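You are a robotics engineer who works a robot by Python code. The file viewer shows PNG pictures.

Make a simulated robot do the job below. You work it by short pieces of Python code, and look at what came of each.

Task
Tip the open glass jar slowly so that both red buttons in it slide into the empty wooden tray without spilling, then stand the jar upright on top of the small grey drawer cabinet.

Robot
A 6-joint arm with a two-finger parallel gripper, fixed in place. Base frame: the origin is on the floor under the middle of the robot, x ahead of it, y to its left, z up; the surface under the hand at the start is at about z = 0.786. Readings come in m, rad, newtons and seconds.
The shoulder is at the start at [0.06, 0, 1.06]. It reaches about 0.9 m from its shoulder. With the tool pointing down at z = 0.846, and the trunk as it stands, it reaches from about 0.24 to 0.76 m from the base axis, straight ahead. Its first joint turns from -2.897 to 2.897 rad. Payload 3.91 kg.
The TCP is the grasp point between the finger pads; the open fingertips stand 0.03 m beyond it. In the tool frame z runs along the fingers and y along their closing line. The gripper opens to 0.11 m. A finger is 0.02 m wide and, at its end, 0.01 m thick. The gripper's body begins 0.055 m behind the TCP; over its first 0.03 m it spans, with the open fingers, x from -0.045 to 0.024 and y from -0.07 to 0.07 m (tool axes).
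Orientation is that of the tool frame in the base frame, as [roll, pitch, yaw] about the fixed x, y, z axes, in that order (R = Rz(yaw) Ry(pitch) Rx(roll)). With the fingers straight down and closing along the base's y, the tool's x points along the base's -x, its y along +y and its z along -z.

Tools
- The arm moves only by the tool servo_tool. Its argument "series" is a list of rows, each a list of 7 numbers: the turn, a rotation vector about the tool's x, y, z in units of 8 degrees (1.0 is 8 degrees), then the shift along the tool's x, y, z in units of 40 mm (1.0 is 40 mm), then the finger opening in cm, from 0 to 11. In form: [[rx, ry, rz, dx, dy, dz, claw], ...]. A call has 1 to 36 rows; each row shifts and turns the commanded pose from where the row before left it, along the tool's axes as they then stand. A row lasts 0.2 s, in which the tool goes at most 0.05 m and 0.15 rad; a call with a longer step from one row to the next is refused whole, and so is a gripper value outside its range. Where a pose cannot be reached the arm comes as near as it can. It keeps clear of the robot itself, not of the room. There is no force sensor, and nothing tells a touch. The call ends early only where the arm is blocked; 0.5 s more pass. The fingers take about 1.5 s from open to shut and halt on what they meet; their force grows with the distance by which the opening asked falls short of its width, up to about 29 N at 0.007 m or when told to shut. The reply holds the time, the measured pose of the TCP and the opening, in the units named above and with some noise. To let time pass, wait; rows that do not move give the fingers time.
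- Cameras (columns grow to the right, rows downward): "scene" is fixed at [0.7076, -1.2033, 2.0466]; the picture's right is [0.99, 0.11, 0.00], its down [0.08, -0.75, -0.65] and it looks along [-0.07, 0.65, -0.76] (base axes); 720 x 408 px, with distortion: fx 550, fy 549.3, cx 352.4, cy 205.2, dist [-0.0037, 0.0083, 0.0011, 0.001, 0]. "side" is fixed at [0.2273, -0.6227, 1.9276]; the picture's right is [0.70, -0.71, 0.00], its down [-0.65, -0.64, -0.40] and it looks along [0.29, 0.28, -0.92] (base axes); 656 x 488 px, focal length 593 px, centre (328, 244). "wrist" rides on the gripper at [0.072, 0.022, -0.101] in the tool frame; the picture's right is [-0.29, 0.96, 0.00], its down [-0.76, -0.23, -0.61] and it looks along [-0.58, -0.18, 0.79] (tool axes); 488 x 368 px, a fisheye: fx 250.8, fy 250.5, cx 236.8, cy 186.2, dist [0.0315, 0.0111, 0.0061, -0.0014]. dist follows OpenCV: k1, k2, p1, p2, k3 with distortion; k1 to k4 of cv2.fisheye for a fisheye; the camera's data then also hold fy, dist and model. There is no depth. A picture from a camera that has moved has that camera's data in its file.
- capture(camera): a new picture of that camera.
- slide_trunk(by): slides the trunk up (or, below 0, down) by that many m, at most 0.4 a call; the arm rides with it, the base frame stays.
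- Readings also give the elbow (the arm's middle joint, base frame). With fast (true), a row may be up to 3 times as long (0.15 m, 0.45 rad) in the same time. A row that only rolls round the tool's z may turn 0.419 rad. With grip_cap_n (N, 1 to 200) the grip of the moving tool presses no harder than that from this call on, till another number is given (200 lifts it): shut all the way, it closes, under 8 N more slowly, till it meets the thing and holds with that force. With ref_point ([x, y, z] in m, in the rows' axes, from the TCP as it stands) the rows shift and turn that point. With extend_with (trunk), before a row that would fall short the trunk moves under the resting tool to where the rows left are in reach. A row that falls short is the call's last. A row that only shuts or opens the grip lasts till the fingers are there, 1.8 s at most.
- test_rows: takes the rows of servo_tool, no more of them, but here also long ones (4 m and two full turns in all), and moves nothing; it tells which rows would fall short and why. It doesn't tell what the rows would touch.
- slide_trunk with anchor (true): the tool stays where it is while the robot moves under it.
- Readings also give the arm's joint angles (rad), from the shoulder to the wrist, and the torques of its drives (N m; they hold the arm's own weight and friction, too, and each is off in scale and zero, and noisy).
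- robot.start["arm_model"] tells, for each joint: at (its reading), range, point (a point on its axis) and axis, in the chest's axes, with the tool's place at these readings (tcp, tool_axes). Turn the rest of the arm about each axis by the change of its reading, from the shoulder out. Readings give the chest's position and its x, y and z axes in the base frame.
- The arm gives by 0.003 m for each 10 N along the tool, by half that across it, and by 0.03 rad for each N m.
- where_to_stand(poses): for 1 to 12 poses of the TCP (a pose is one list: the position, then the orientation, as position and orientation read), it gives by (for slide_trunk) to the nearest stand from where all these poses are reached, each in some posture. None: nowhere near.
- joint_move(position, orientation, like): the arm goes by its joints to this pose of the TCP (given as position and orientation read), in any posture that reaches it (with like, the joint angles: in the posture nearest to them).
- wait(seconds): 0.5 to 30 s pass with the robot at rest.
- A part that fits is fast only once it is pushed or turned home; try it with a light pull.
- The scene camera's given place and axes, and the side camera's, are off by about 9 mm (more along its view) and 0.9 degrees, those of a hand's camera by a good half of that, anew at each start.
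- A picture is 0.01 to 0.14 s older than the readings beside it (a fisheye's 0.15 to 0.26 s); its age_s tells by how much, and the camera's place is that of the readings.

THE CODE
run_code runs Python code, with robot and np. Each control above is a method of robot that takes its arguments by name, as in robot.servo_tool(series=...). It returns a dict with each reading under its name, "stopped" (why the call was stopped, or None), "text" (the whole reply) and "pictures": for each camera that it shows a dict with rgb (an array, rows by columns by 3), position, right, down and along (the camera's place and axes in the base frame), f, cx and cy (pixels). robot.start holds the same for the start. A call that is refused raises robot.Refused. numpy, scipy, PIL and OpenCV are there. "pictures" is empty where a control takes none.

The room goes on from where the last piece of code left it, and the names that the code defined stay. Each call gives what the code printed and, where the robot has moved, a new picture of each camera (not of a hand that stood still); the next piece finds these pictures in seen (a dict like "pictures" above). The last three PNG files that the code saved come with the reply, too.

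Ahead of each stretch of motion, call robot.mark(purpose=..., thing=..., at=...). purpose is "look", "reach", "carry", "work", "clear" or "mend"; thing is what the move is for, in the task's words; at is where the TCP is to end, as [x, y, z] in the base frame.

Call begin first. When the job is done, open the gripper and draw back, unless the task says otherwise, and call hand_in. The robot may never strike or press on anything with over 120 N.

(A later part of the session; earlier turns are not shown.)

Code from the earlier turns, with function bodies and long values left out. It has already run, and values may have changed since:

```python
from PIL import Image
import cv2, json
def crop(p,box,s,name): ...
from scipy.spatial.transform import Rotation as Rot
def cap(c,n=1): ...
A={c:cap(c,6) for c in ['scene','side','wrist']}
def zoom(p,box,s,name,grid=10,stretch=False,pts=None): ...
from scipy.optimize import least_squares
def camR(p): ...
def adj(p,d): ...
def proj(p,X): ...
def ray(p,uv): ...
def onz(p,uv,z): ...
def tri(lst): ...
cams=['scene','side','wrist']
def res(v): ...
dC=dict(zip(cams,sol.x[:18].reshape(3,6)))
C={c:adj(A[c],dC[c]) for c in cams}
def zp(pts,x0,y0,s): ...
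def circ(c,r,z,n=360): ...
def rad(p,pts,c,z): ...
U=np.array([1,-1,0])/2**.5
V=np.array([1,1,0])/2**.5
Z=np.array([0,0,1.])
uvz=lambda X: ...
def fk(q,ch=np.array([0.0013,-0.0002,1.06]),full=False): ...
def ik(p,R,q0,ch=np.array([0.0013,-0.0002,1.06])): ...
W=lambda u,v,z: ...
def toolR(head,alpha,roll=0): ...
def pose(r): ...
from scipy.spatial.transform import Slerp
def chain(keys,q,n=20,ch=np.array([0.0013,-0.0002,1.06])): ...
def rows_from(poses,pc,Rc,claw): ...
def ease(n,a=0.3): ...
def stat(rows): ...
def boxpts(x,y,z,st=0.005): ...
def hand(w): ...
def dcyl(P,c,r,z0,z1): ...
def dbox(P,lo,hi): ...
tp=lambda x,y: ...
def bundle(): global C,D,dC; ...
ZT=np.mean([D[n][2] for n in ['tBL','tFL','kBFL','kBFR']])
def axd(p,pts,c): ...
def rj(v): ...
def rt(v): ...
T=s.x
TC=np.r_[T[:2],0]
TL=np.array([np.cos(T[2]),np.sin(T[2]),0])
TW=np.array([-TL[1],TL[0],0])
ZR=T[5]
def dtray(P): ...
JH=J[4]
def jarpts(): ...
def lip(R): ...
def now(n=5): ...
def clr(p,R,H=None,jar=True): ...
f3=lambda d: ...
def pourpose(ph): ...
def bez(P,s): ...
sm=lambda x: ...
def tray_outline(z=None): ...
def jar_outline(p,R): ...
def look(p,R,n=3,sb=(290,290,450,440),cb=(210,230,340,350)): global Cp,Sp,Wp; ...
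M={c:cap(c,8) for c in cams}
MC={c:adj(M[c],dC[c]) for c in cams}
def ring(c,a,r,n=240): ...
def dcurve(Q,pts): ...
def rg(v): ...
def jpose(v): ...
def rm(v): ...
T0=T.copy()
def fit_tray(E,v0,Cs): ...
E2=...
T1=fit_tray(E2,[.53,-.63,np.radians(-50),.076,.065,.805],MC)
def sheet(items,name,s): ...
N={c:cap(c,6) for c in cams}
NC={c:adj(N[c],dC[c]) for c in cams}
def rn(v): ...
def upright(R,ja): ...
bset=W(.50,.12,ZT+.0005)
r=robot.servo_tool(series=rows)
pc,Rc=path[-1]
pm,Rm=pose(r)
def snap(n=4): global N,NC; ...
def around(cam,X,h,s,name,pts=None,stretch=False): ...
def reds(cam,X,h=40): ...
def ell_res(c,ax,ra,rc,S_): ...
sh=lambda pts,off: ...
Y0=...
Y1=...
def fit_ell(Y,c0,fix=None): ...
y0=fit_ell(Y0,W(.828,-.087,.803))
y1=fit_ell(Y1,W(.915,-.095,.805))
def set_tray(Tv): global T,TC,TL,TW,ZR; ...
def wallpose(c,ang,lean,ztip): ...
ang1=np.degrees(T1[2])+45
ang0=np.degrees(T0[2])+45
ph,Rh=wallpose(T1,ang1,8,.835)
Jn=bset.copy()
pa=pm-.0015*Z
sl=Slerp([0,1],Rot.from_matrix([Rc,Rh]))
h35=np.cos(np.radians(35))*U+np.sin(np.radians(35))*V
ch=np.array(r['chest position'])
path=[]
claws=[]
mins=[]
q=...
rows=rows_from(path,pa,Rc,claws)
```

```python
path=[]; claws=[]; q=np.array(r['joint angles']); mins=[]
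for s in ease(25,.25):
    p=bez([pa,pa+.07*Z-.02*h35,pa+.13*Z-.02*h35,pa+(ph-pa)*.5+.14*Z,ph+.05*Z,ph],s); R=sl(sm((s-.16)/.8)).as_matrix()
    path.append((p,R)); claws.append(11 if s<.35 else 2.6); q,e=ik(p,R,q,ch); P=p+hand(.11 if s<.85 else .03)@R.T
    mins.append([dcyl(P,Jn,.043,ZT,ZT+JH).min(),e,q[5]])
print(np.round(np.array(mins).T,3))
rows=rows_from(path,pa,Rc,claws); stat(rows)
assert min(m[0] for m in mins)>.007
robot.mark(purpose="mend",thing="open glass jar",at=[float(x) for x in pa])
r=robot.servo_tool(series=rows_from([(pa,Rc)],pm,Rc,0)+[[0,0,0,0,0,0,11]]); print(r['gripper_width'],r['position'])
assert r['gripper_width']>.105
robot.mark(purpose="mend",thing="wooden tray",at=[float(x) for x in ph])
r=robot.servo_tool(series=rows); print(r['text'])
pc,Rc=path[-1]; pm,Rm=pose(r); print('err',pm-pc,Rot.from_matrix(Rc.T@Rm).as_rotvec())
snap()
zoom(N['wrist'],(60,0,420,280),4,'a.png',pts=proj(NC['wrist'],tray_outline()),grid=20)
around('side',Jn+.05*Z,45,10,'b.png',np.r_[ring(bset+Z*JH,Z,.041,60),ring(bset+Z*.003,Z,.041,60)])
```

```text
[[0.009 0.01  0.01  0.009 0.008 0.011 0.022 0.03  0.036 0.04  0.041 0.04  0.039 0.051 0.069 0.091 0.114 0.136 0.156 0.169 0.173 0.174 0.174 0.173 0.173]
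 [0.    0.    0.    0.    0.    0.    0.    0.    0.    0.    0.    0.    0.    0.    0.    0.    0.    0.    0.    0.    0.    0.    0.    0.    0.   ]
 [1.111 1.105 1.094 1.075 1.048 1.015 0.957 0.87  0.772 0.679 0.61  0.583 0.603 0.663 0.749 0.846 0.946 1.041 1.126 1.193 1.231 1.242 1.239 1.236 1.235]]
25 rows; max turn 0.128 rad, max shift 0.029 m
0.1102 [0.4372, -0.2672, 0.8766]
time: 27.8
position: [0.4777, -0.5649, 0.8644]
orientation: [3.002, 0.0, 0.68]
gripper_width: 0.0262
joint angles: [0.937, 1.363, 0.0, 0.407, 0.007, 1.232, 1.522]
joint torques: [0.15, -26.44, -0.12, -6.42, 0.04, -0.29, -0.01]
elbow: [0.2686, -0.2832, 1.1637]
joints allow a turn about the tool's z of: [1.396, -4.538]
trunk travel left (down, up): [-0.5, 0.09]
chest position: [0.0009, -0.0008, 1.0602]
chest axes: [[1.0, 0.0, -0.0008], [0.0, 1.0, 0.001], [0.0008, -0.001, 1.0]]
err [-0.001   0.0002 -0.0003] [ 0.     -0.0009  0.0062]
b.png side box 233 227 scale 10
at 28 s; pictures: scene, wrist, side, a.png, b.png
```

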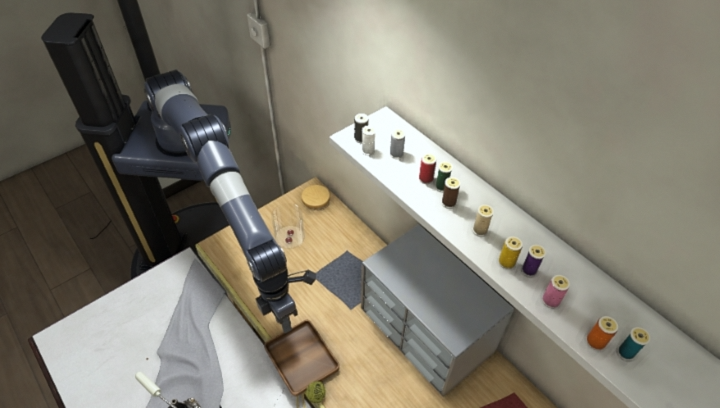

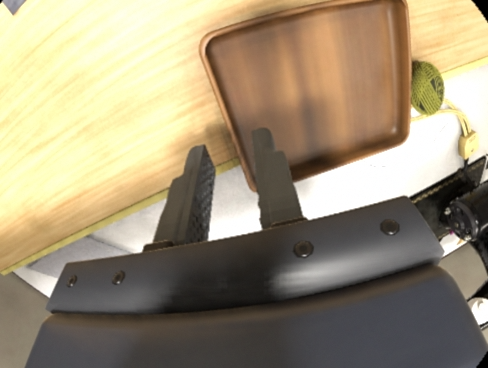

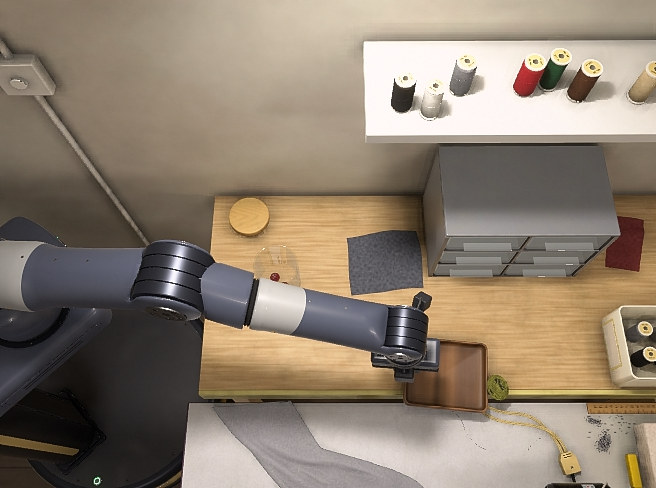

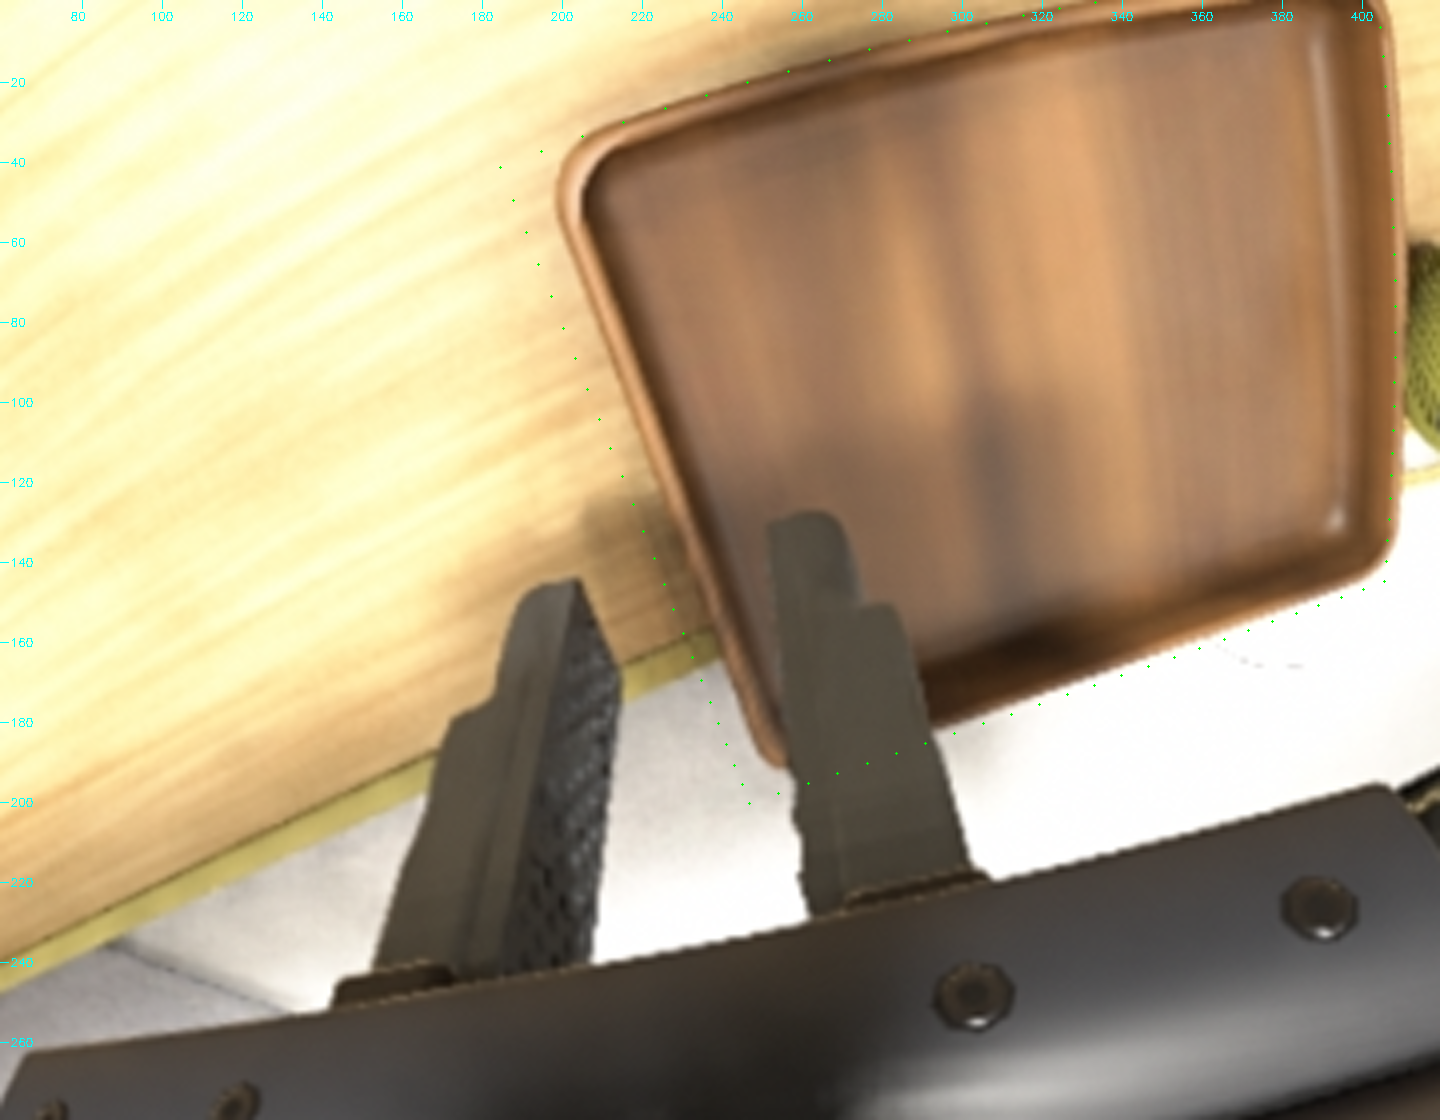

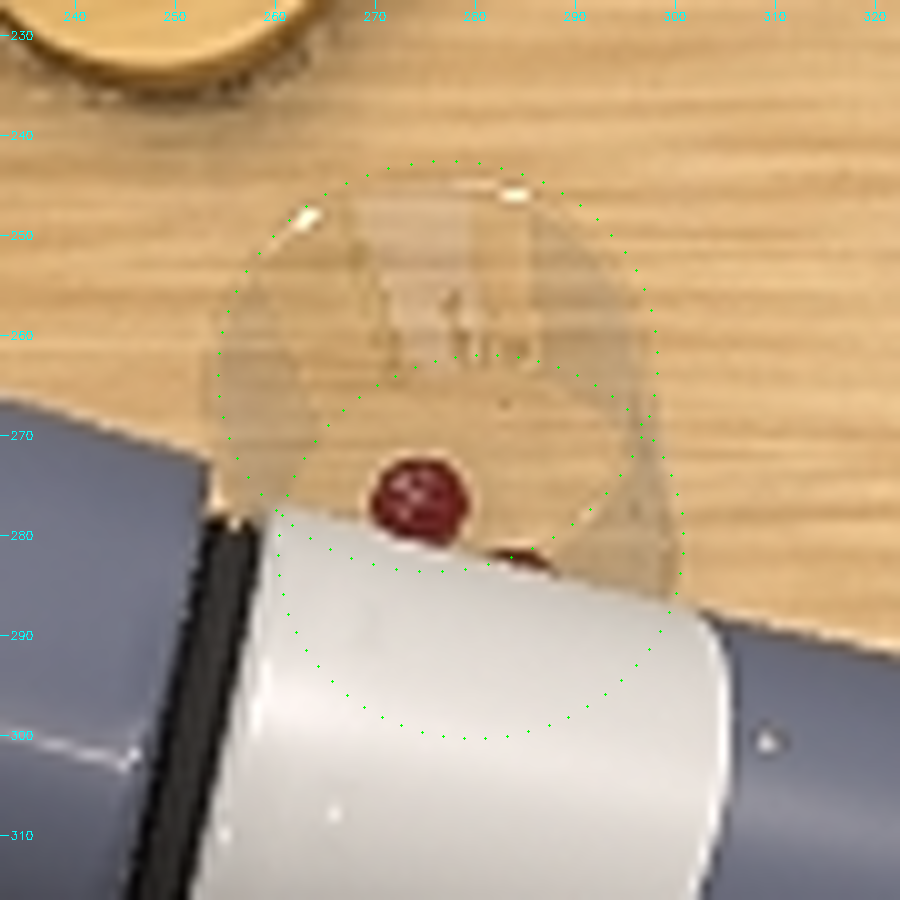

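```python
E3=[('w','ab',zp([(560,210),(600,340),(660,510),(720,660),(752,745)],60,0,4)),('w','ad',zp([(620,122),(800,62),(1000,16)],60,0,4)),('w','cd',zp([(1395,60),(1408,280),(1398,520)],60,0,4)),('w','bc',zp([(950,724),(1150,655),(1360,578)],60,0,4))]
Cs=dict(MC); Cs['w']=NC['wrist']
T2=fit_tray(E3+[e for e in E2 if e[0]!='wrist'],T1,Cs)
for zr in (.804,.806,.808):
    o=np.array([onz(NC['wrist'],q,zr) for q in E3[0][2]]); i=np.array([onz(NC['wrist'],q,zr) for q in zp([(585,215),(620,330),(680,510),(740,660)],60,0,4)])
    far=np.array([onz(NC['wrist'],q,zr) for q in E3[2][2]]); l=np.array([onz(NC['wrist'],q,zr) for q in E3[1][2]]); rr=np.array([onz(NC['wrist'],q,zr) for q in E3[3][2]])
    print(zr,'outer',(o-TC)@TL,'inner',(i-TC)@TL,'far',(far-TC)@TL,'sides',(l-TC)@TW,(rr-TC)@TW)
zoom(N['wrist'],(340,0,488,170),7,'a.png')
around('side',W(.85,-.07,.8),60,8,'b.png',tray_outline())
```

```text
[ 0.5298 -0.6268 -0.8832  0.0771  0.0642  0.8042] [ 0.8179 -0.0686  0.    ] angle -5.601832527646813 [-4.  -2.6 -1.9 -2.5 -2.5  0.3  0.9  0.7  1.4  2.   1.2 -1.3 -1.1 -1.7  1.7  0.8 -2.4 -3.1  1.1  1.2  4.1  3.4  2.1  3.9 -1.6 -2.8  1.8 -0.   0.4  0.5]
0.804 outer [-0.0711 -0.0724 -0.0731 -0.0725 -0.0724] inner [-0.0678 -0.069  -0.0699 -0.069 ] far [0.0807 0.0814 0.0807] sides [0.0649 0.0656 0.0653] [-0.0626 -0.0627 -0.0621]
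0.806 outer [-0.071  -0.0724 -0.073  -0.0724 -0.0723] inner [-0.0678 -0.0689 -0.0699 -0.0689] far [0.0789 0.0796 0.0788] sides [0.0649 0.0656 0.0654] [-0.061  -0.0611 -0.0605]
0.808 outer [-0.071  -0.0723 -0.0729 -0.0723 -0.0722] inner [-0.0678 -0.0689 -0.0698 -0.0689] far [0.0771 0.0777 0.077 ] sides [0.065  0.0656 0.0654] [-0.0593 -0.0594 -0.0588]
b.png side box 403 314 scale 8
at 28 s; pictures: a.png, b.png
```

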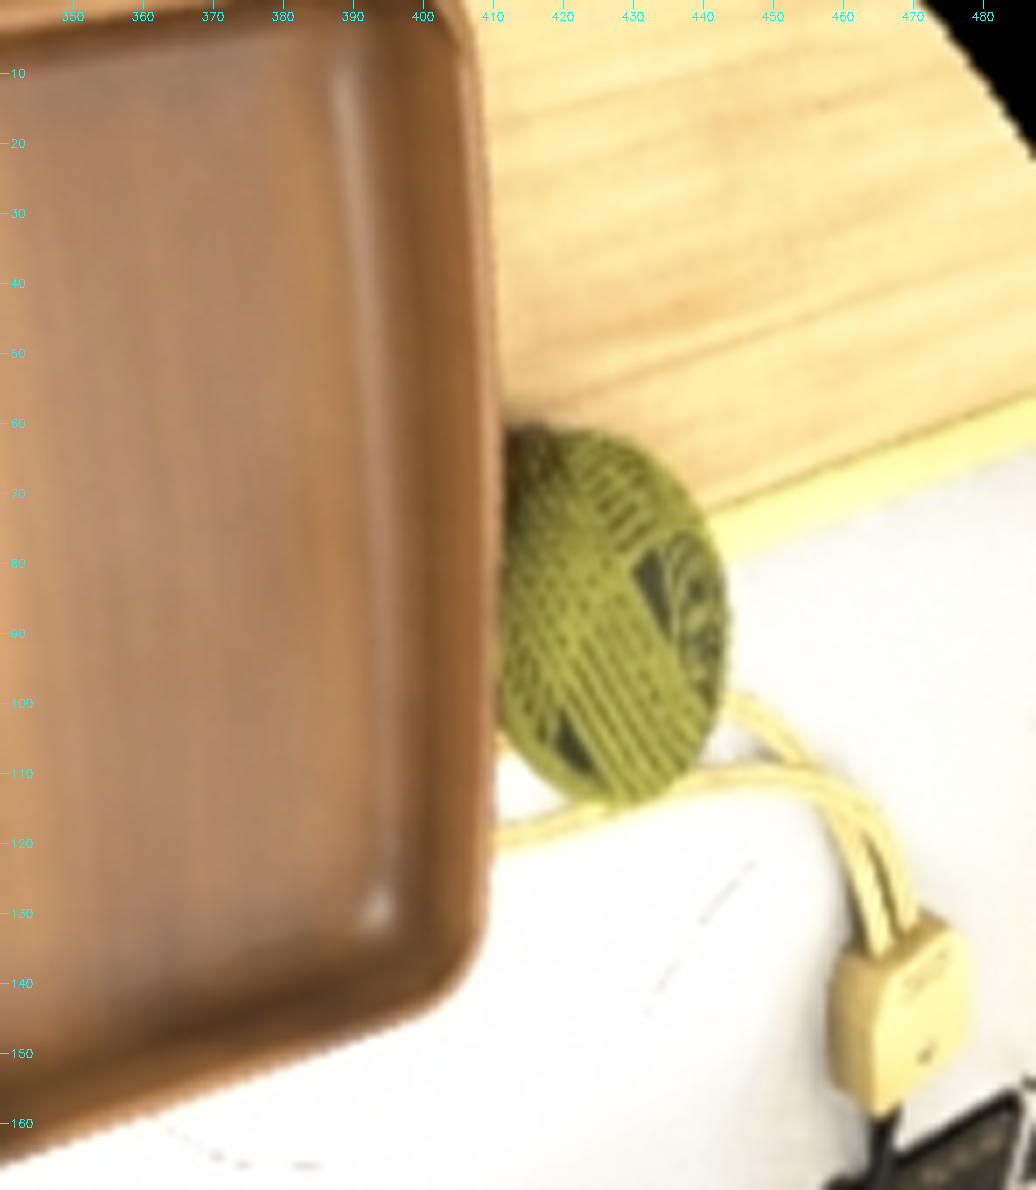

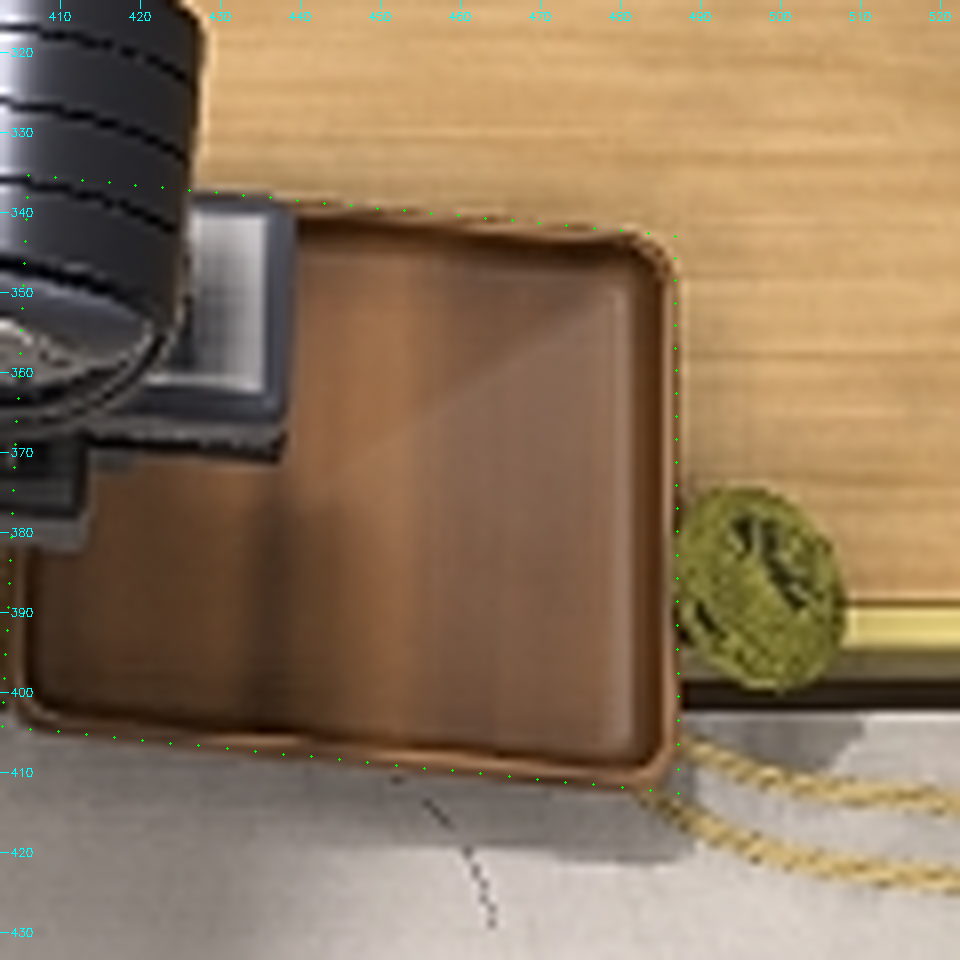

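```python
c1=(TC+.0037*TL+.001*TW)[:2]
pd,Rd=wallpose(c1,ang1,8,.795)
path=[(pc+(pd-pc)*s,Rd) for s in ease(7,.4)]
rows=rows_from(path,pm,Rc,2.6)+[[0,0,0,0,0,0,.7]]
robot.mark(purpose="mend",thing="wooden tray",at=[float(x) for x in pd])
r=robot.servo_tool(series=rows); print(r['text'])
pc,Rc=path[-1]; pm,Rm=pose(r); print('err',pm-pc,Rot.from_matrix(Rc.T@Rm).as_rotvec())
snap(2); zoom(N['wrist'],(150,40,350,240),5,'a.png',grid=20)
```

```text
time: 29.9
position: [0.4814, -0.567, 0.826]
orientation: [3.005, 0.0, 0.681]
gripper_width: 0.0065
joint angles: [0.934, 1.443, 0.0, 0.361, 0.007, 1.199, 1.524]
joint torques: [0.65, -26.6, -0.04, -6.31, 0.05, -0.27, -0.06]
elbow: [0.2741, -0.288, 1.1367]
joints allow a turn about the tool's z of: [1.396, -4.538]
trunk travel left (down, up): [-0.5, 0.09]
chest position: [0.0008, -0.0007, 1.0602]
chest axes: [[1.0, 0.0, -0.0008], [0.0, 1.0, 0.001], [0.0008, -0.001, 1.0]]
err [-0.0004  0.0004  0.0013] [ 0.003  -0.0007  0.0052]
at 30 s; pictures: scene, wrist, side, a.png
```

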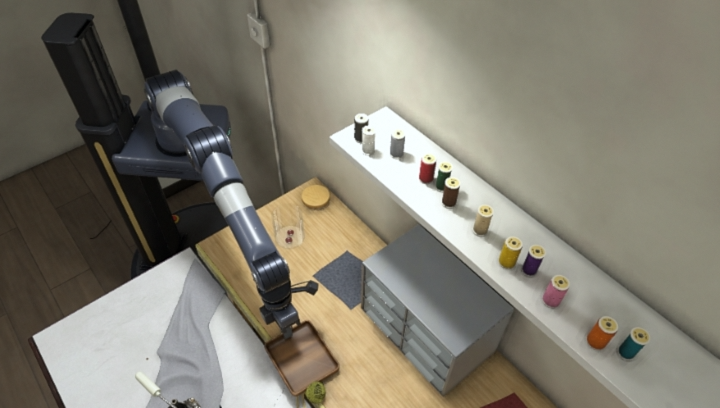

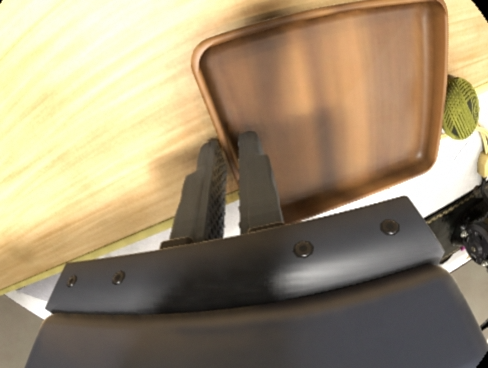

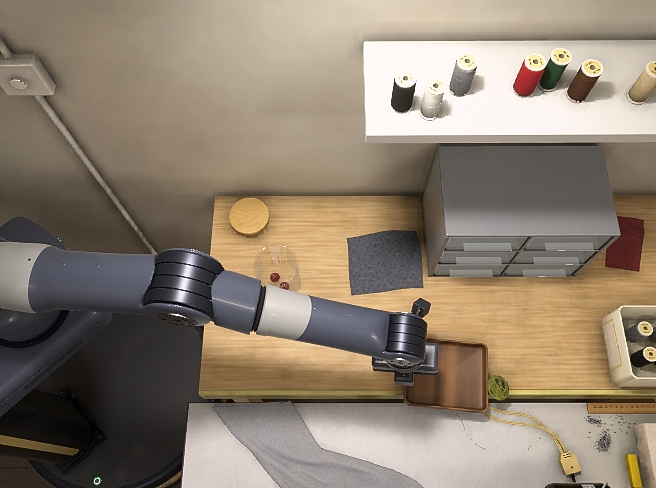

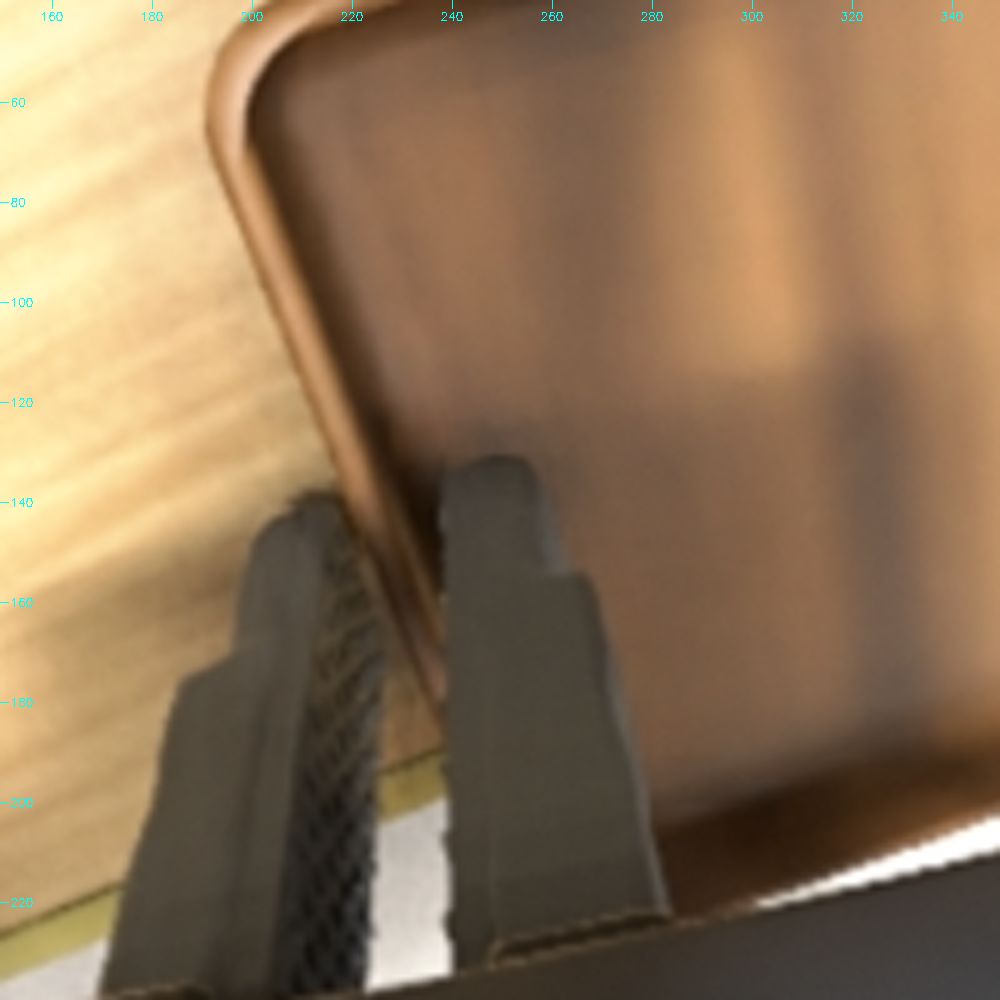

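```python
dirv=lambda a:np.cos(np.radians(a))*U+np.sin(np.radians(a))*V
w1=np.r_[c1,0]-.0745*dirv(ang1); w0=np.r_[T0[:2],0]-.0755*dirv(ang0)
path=[]
for s in ease(22,.3):
    a_=ang1+(ang0-1.5-ang1)*sm((s-.1)/.9); wp=w1+(w0-w1)*s
    path.append(wallpose(wp+.0745*dirv(a_),a_,8-5*sm(s/.6),.7955))
rows=rows_from(path,pc,Rc,.7); stat(rows)
robot.mark(purpose="mend",thing="wooden tray",at=[float(x) for x in path[-1][0]])
r=robot.servo_tool(series=rows); print(r['text'])
pc,Rc=path[-1]; pm,Rm=pose(r); print('err',pm-pc,Rot.from_matrix(Rc.T@Rm).as_rotvec())
set_tray(T0); snap(5)
zoom(N['wrist'],(150,0,488,260),4,'a.png',pts=proj(NC['wrist'],tray_outline()),grid=20)
zoom(N['side'],(300,295,530,425),6,'b.png',pts=proj(NC['side'],tray_outline()))
zoom(N['scene'],(235,265,345,408),7,'c.png',pts=proj(NC['scene'],tray_outline()))
```

```text
22 rows; max turn 0.047 rad, max shift 0.010 m
time: 34.4
position: [0.4249, -0.4152, 0.826]
orientation: [3.088, 0.0, 0.23]
gripper_width: 0.0067
joint angles: [0.84, 1.049, 0.0, 1.206, -0.035, 0.84, 2.094]
joint torques: [0.48, -21.41, 0.04, -4.33, 0.06, -0.08, -0.03]
elbow: [0.259, -0.2264, 1.2678]
joints allow a turn about the tool's z of: [0.873, -5.061]
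trunk travel left (down, up): [-0.5, 0.09]
chest position: [0.0007, -0.0004, 1.0602]
chest axes: [[1.0, 0.0, -0.0007], [0.0, 1.0, 0.0006], [0.0007, -0.0006, 1.0]]
err [-0.0002 -0.0005  0.0005] [-0.0012  0.     -0.0007]
at 34 s; pictures: scene, wrist, side, a.png, b.png, c.png
```

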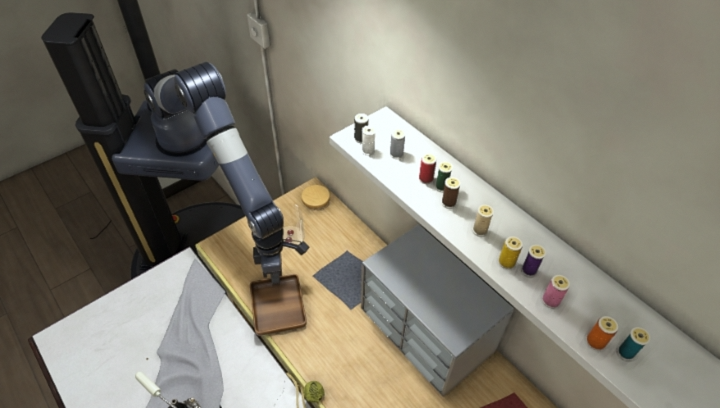

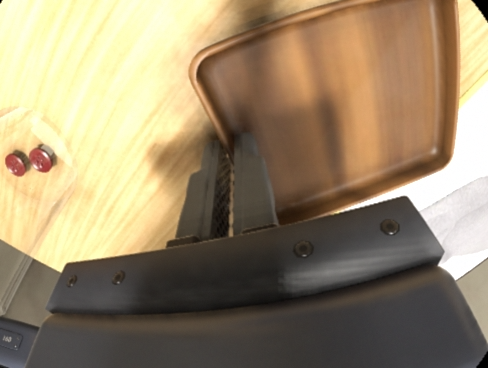

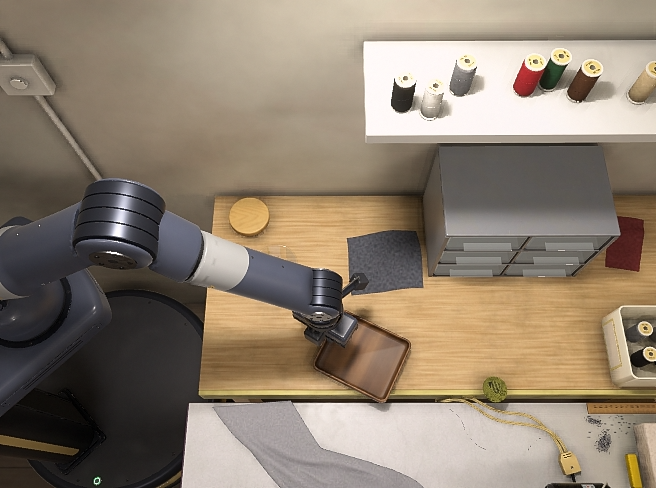

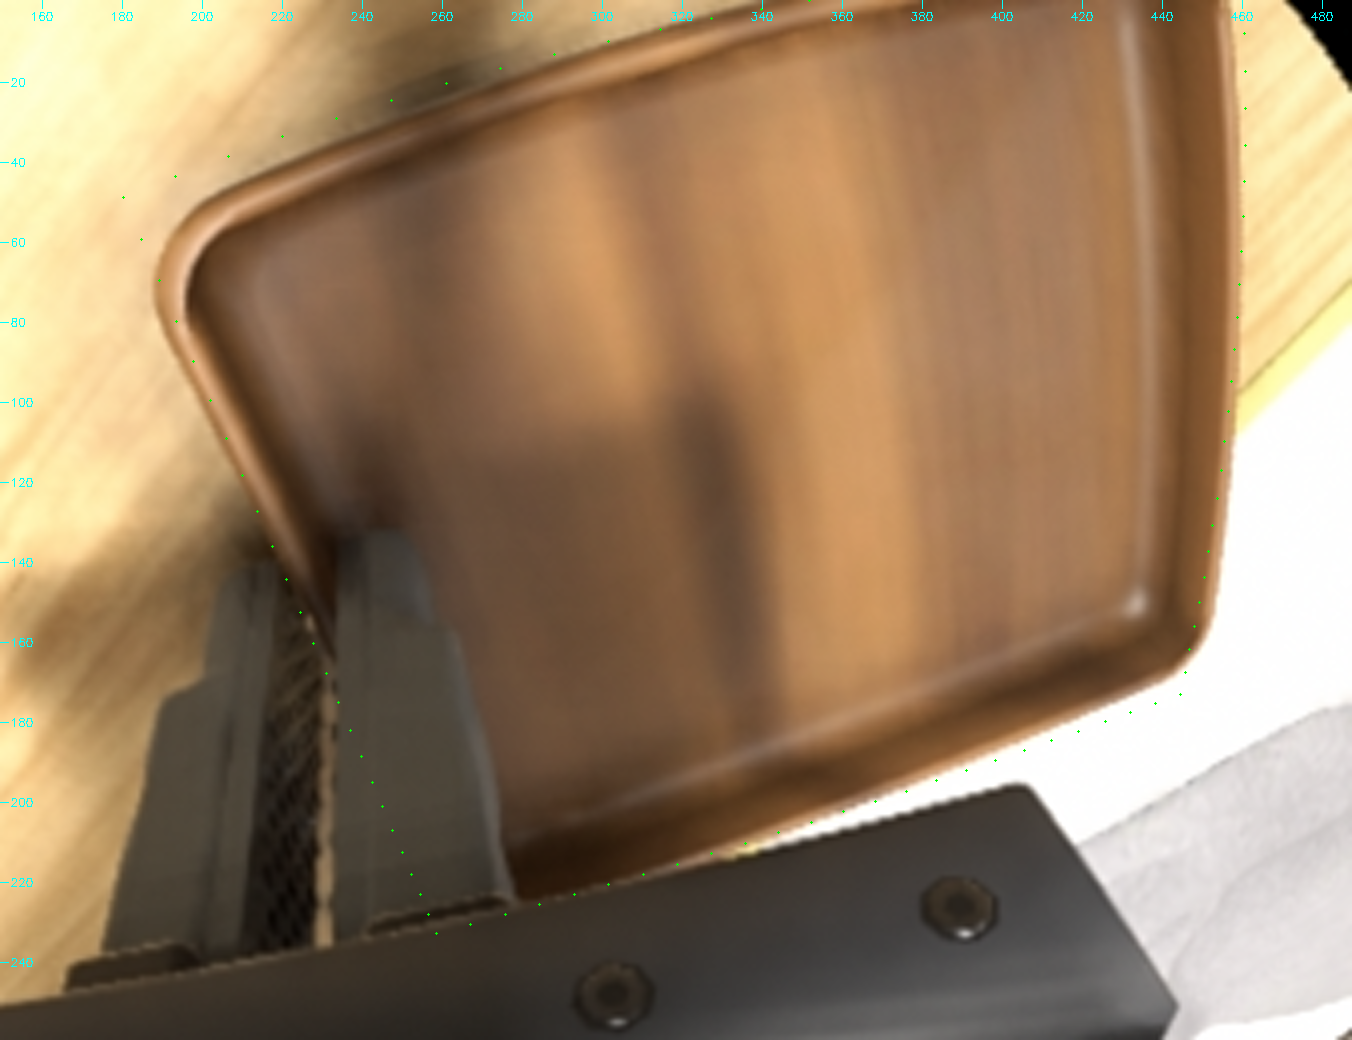

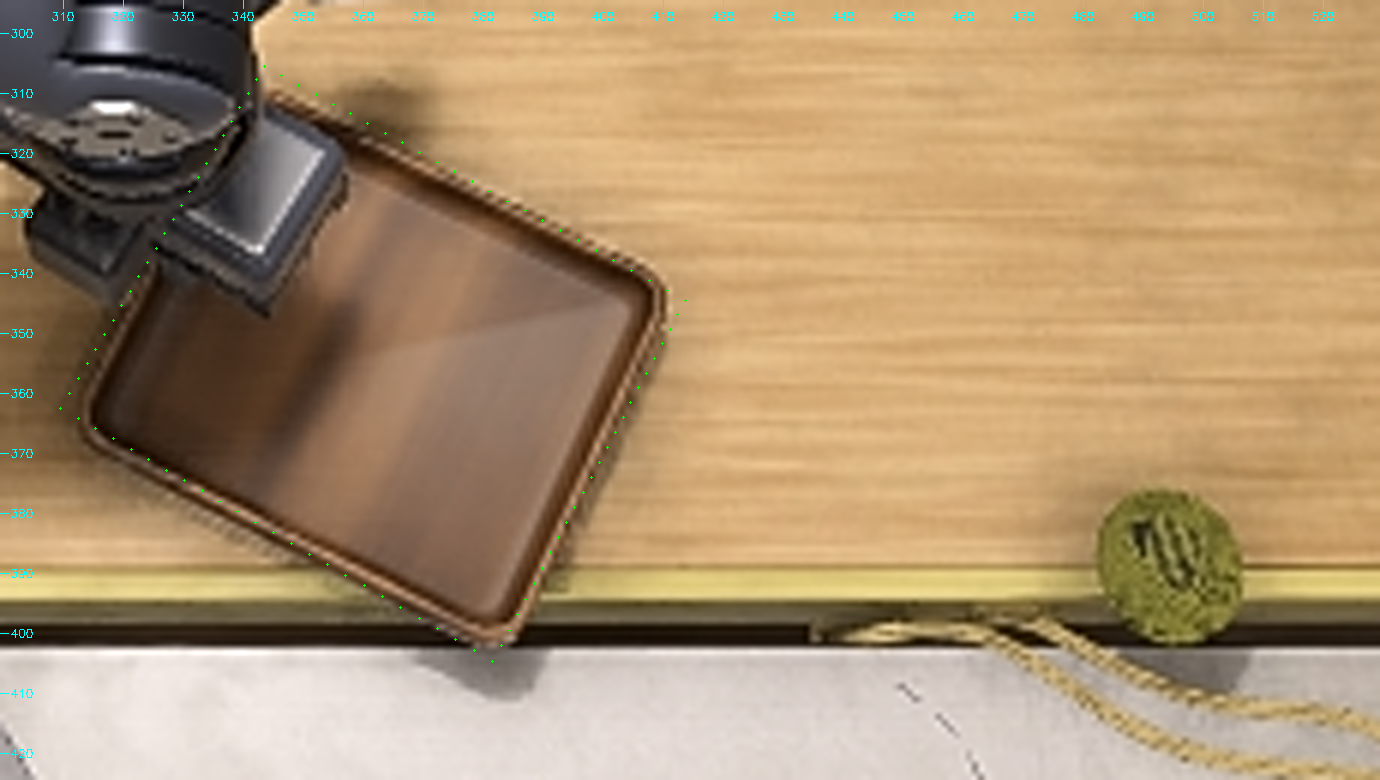

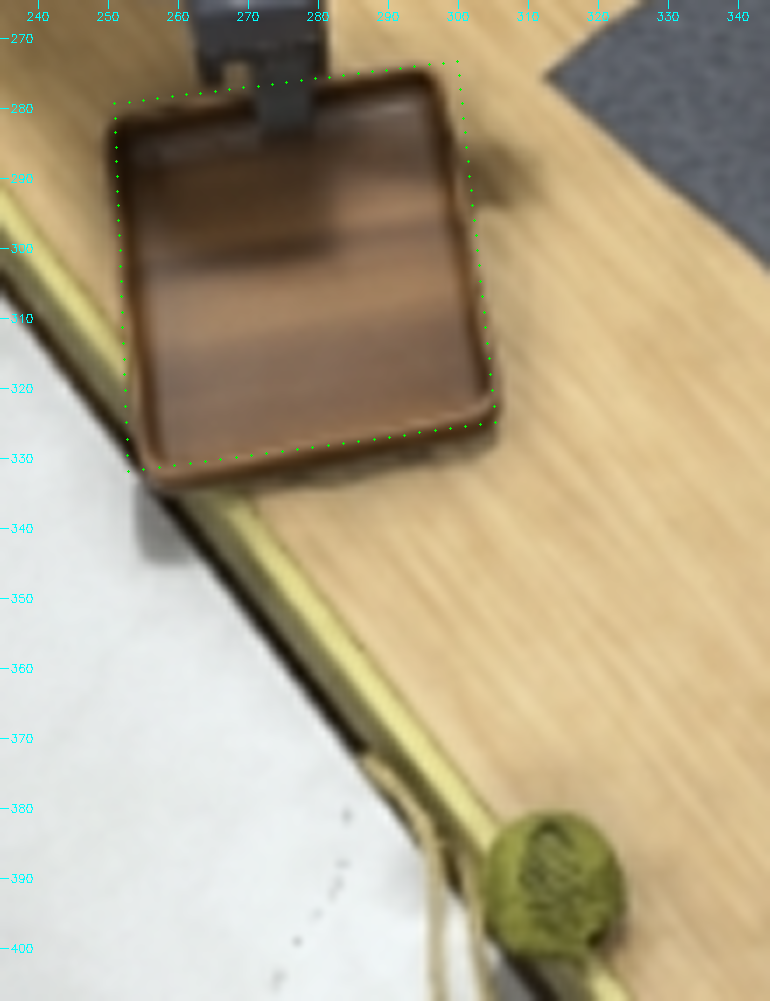

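```python
def yarn_contour(p,X,h=22,n=24):
    c=proj(p,X)[0].astype(int); f=p['f32'] if 'f32' in p else p['rgb'].astype(float); H_,W_=f.shape[:2]
    x0,y0=max(c[0]-h,0),max(c[1]-h,0); a=cv2.resize(f[y0:c[1]+h,x0:c[0]+h].astype(np.float32),None,fx=6,fy=6,interpolation=cv2.INTER_CUBIC)
    m=((a[...,1]>.93*a[...,0])&(a[...,2]<.68*a[...,1])&(a[...,1]<175)).astype(np.uint8)
    m=cv2.morphologyEx(m,cv2.MORPH_OPEN,np.ones((9,9),np.uint8)); m=cv2.morphologyEx(m,cv2.MORPH_CLOSE,np.ones((15,15),np.uint8))
    cs,_=cv2.findContours(m,cv2.RETR_EXTERNAL,cv2.CHAIN_APPROX_NONE); k=max(cs,key=cv2.contourArea)[:,0]
    return zp(k[np.linspace(0,len(k)-1,n,endpoint=False).astype(int)],x0,y0,6)
N['side']=cap('side',12); N['scene']=cap('scene',12); NC={c:adj(N[c],dC[c]) for c in cams}
sheet([(A['side'],(433,365,469,401)),(N['side'],(476,371,512,407))],'a.png',18)
sheet([(A['scene'],(282,347,312,377)),(N['scene'],(299,376,329,406))],'b.png',20)
```

```text
at 34 s; pictures: a.png, b.png
```

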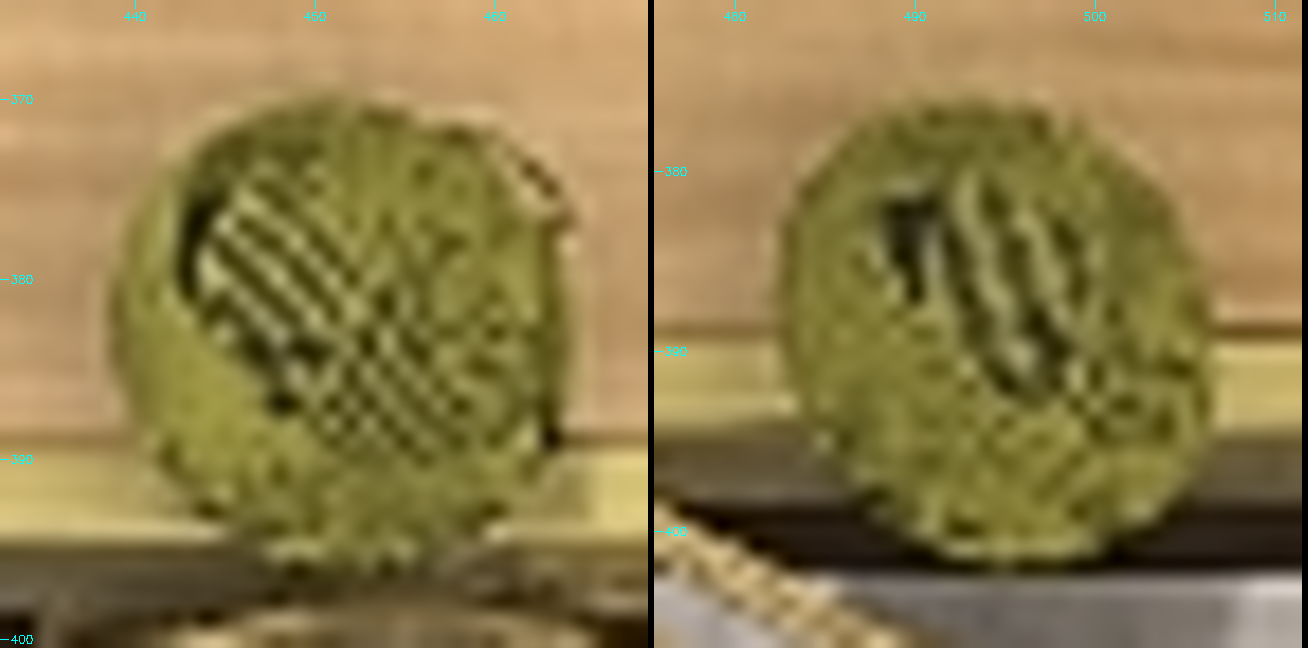

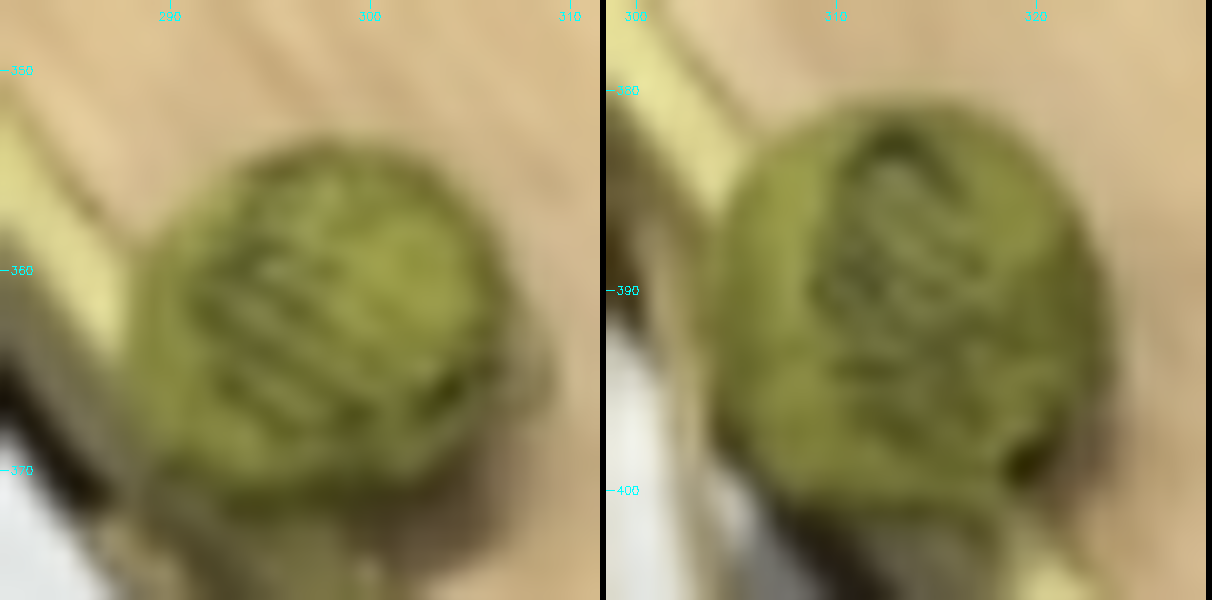

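```python
Y2=[(NC['side'],zp(sh([(778,300),(790,215),(850,135),(950,98),(1060,115),(1160,200),(1205,290),(1218,380),(1195,475),(1120,545),(1020,565),(920,535),(830,455),(790,375)],654),476,371,18)),
(NC['scene'],zp(sh([(700,320),(725,220),(790,135),(890,98),(990,120),(1070,210),(1115,320),(1100,410),(1040,475),(930,512),(810,505),(720,425)],606),299,376,20))]
y2=fit_ell(Y2,W(.9,-.1,.803),fix=(.0236,.0167))
y0f=fit_ell(Y0,W(.828,-.087,.803),fix=(.0236,.0167))
from scipy.ndimage import map_coordinates, gaussian_filter
def sph(n=1500):
    i=np.arange(n)+.5; z=1-2*i/n; t=np.pi*(1+5**.5)*i; r_=np.sqrt(1-z*z); return np.c_[r_*np.cos(t),r_*np.sin(t),z]
def tex(p,y,dirs,sig):
    c,ax,ra,rc=y[:4]; al_=dirs@ax; rr=1/np.sqrt((1-al_**2)/ra**2+al_**2/rc**2); X=c+dirs*rr[:,None]
    n=(dirs-np.outer(al_,ax))/ra**2+np.outer(al_,ax)/rc**2; n/=np.linalg.norm(n,axis=1)[:,None]
    v=p['position']-X; v/=np.linalg.norm(v,axis=1)[:,None]; w=(n*v).sum(1); uv=proj(p,X)
    key=('g',sig)
    if key not in p: p[key]=gaussian_filter(np.log(p['rgb'][...,1].astype(float)+8),sig)
    return map_coordinates(p[key],uv[:,::-1].T,order=1,mode='nearest'),w
def topview(p,y,sig=0.01,n=240):
    g=np.linspace(-1,1,n); a_,b_=np.meshgrid(g,-g); th=np.hypot(a_,b_)*np.radians(110); ph_=np.arctan2(b_,a_)
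    d=(np.sin(th)*np.cos(ph_)).reshape(-1,1)*U+(np.sin(th)*np.sin(ph_)).reshape(-1,1)*V+np.cos(th).reshape(-1,1)*Z
    t,w=tex(p,y,d,sig); m=(w>.25)&(th.ravel()<np.radians(110)); lo,hi=np.percentile(t[m],[1,99])
    return (np.where(m,np.clip((t-lo)/(hi-lo),0,1),.5)*255).reshape(n,n).astype(np.uint8)
old=[C['side'],C['scene'],C['w2'],C['wrist']]; new=[NC['side'],NC['scene']]
top=np.hstack([topview(p,y0) for p in old]); bot=np.hstack([topview(p,y2) for p in new]+[topview(p,y1) for p in (MC['side'],MC['wrist'])])
Image.fromarray(np.vstack([top,bot])).resize((1440,720),Image.BICUBIC).save('a.png')
```

```text
c [ 0.9052 -0.0973  0.8002] axis [0.2887 0.1019 0.952 ] tilt 18 0.0236 0.0167 cost 3.3 low 0.7826918058965442
c [ 0.8261 -0.0858  0.7999] axis [-0.3253 -0.0988  0.9405] tilt 20 0.0236 0.0167 cost 4.0 low 0.7822238381923604
at 34 s; pictures: a.png
```

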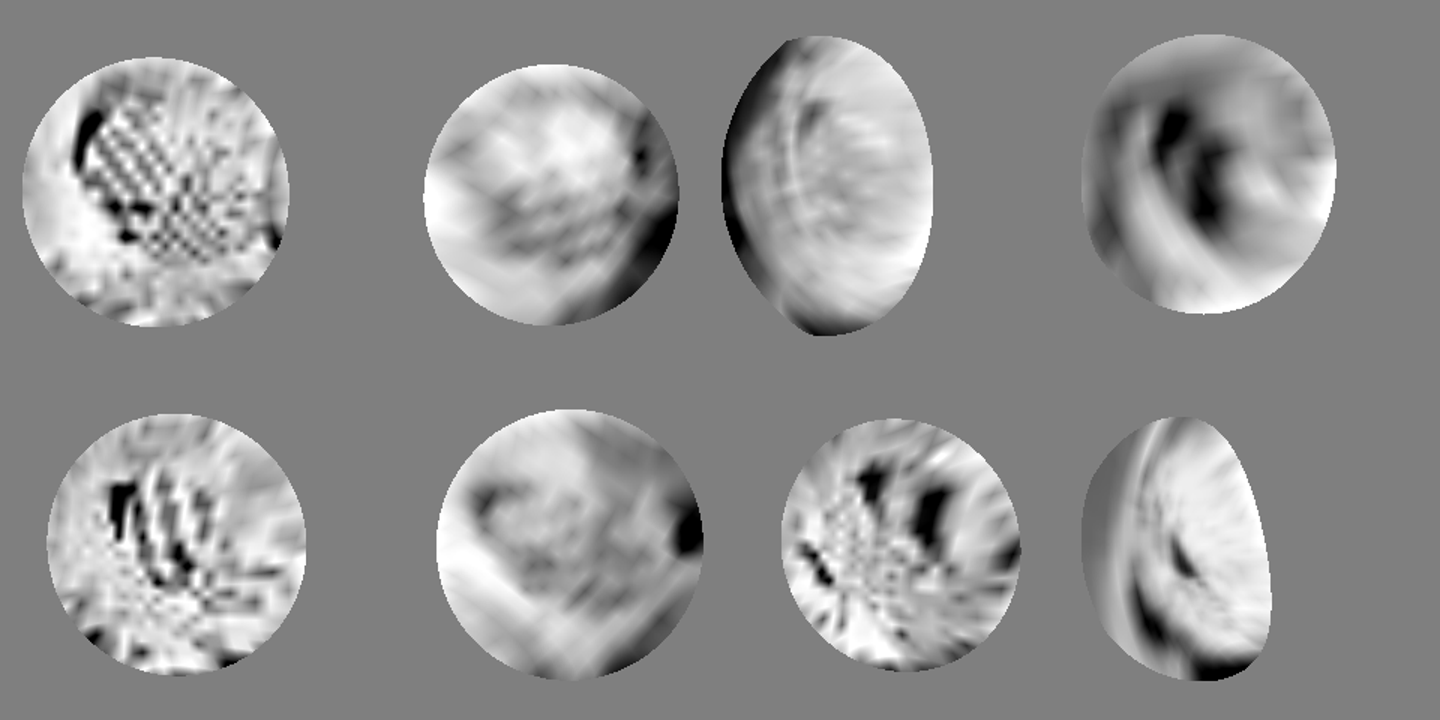

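```python
def hand2(w):
    h=w/2; t=np.linspace(0,2*np.pi,24,endpoint=False)
    wr=np.concatenate([np.c_[.042*np.cos(t),.042*np.sin(t),np.full(24,z)] for z in np.linspace(-.25,-.13,8)])
    return np.r_[boxpts((-.01,.01),(h,h+.011),(0,.03)),boxpts((-.01,.01),(-h-.011,-h),(0,.03)),
      boxpts((-.011,.011),(h,h+.016),(-.055,0)),boxpts((-.011,.011),(-h-.016,-h),(-.055,0)),
      boxpts((-.024,.024),(-.07,.07),(-.13,-.055),.008),boxpts((-.045,0),(-.02,.02),(-.13,-.058),.008),wr,
      boxpts((.052,.097),(0,.044),(-.128,-.085),.01)]
yc=y2[0].copy(); yc[2]=.802
q=np.array(r['joint angles']); ch=np.array(r['chest position'])
for dz in (0,-.12):
  for hdg in (2,8,14):
    for a_ in (28,31,34,37):
        R=toolR(hdg,a_); p=yc-R@[-.002,0,.02]; qq,e=ik(p,R,[.95,1.5,0,.3,.5,.4,2.6],ch+dz*Z)
        print(dz,hdg,a_,np.round(qq,2),'e %.4f'%e,'low %.3f'%dtray(p+hand2(.075)@R.T).min())
H5=hand2(.07)
for ut in (.83,.845):
  for hdg in (0,10):
    o=[]
    for a_ in (14,18,22,26,30):
        R=toolR(hdg,a_); p=W(ut,-.08,.803)-R@[-.002,0,.02]; o.append(dtray(p+H5@R.T).min())
    print(ut,hdg,np.round(o,3))
```

```text
0 2 28 [1.   1.75 0.   0.08 0.76 0.33 2.29] e 0.0000 low 0.004
0 2 31 [ 1.    1.78  0.   -0.02  0.55  0.42  2.5 ] e 0.0000 low 0.004
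0 2 34 [ 1.    1.92  0.   -0.34  0.35  0.62  2.72] e 0.0023 low 0.004
0 2 37 [ 1.    1.82  0.   -0.16  0.33  0.6   2.72] e 0.0151 low 0.003
0 8 28 [ 1.03  1.84  0.   -0.12  0.77  0.49  2.24] e 0.0010 low 0.004
0 8 31 [ 1.03  1.98  0.   -0.43  0.51  0.66  2.53] e 0.0056 low 0.004
0 8 34 [ 1.02  1.88  0.   -0.27  0.5   0.65  2.51] e 0.0142 low 0.004
0 8 37 [ 1.02  1.89  0.   -0.3   0.42  0.72  2.58] e 0.0170 low 0.003
0 14 28 [1.06 1.76 0.   0.06 0.96 0.52 1.99] e 0.0128 low 0.004
0 14 31 [ 1.05  1.81  0.   -0.09  0.77  0.6   2.19] e 0.0200 low 0.004
0 14 34 [ 1.05  1.82  0.   -0.15  0.66  0.66  2.3 ] e 0.0251 low 0.004
0 14 37 [ 1.05  1.85  0.   -0.23  0.55  0.75  2.41] e 0.0286 low 0.003
-0.12 2 28 [1.   1.46 0.   0.32 0.67 0.36 2.38] e 0.0000 low 0.004
-0.12 2 31 [1.   1.48 0.   0.26 0.52 0.44 2.53] e 0.0000 low 0.004
-0.12 2 34 [1.   1.51 0.   0.17 0.41 0.54 2.65] e 0.0000 low 0.004
-0.12 2 37 [1.   1.56 0.   0.03 0.32 0.67 2.74] e 0.0000 low 0.003
-0.12 8 28 [1.03 1.5  0.   0.24 0.8  0.48 2.21] e 0.0000 low 0.004
-0.12 8 31 [1.03 1.52 0.   0.17 0.65 0.56 2.36] e 0.0000 low 0.004
-0.12 8 34 [1.02 1.56 0.   0.05 0.53 0.66 2.49] e 0.0000 low 0.004
-0.12 8 37 [ 1.02  1.58  0.   -0.01  0.44  0.73  2.57] e 0.0025 low 0.003
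-0.12 14 28 [1.06 1.57 0.   0.09 0.83 0.63 2.16] e 0.0000 low 0.004
-0.12 14 31 [ 1.05  1.63  0.   -0.05  0.69  0.73  2.31] e 0.0000 low 0.004
-0.12 14 34 [ 1.05  1.65  0.   -0.13  0.59  0.8   2.41] e 0.0106 low 0.004
-0.12 14 37 [ 1.05  1.67  0.   -0.21  0.5   0.89  2.49] e 0.0170 low 0.003
0.83 0 [-0.006 -0.001  0.     0.     0.003]
0.83 10 [-0.006  0.     0.     0.002  0.005]
0.845 0 [-0.006  0.     0.     0.003  0.005]
0.845 10 [-0.006  0.     0.001  0.005  0.005]
at 34 s; pictures: none, as the robot has not moved
```

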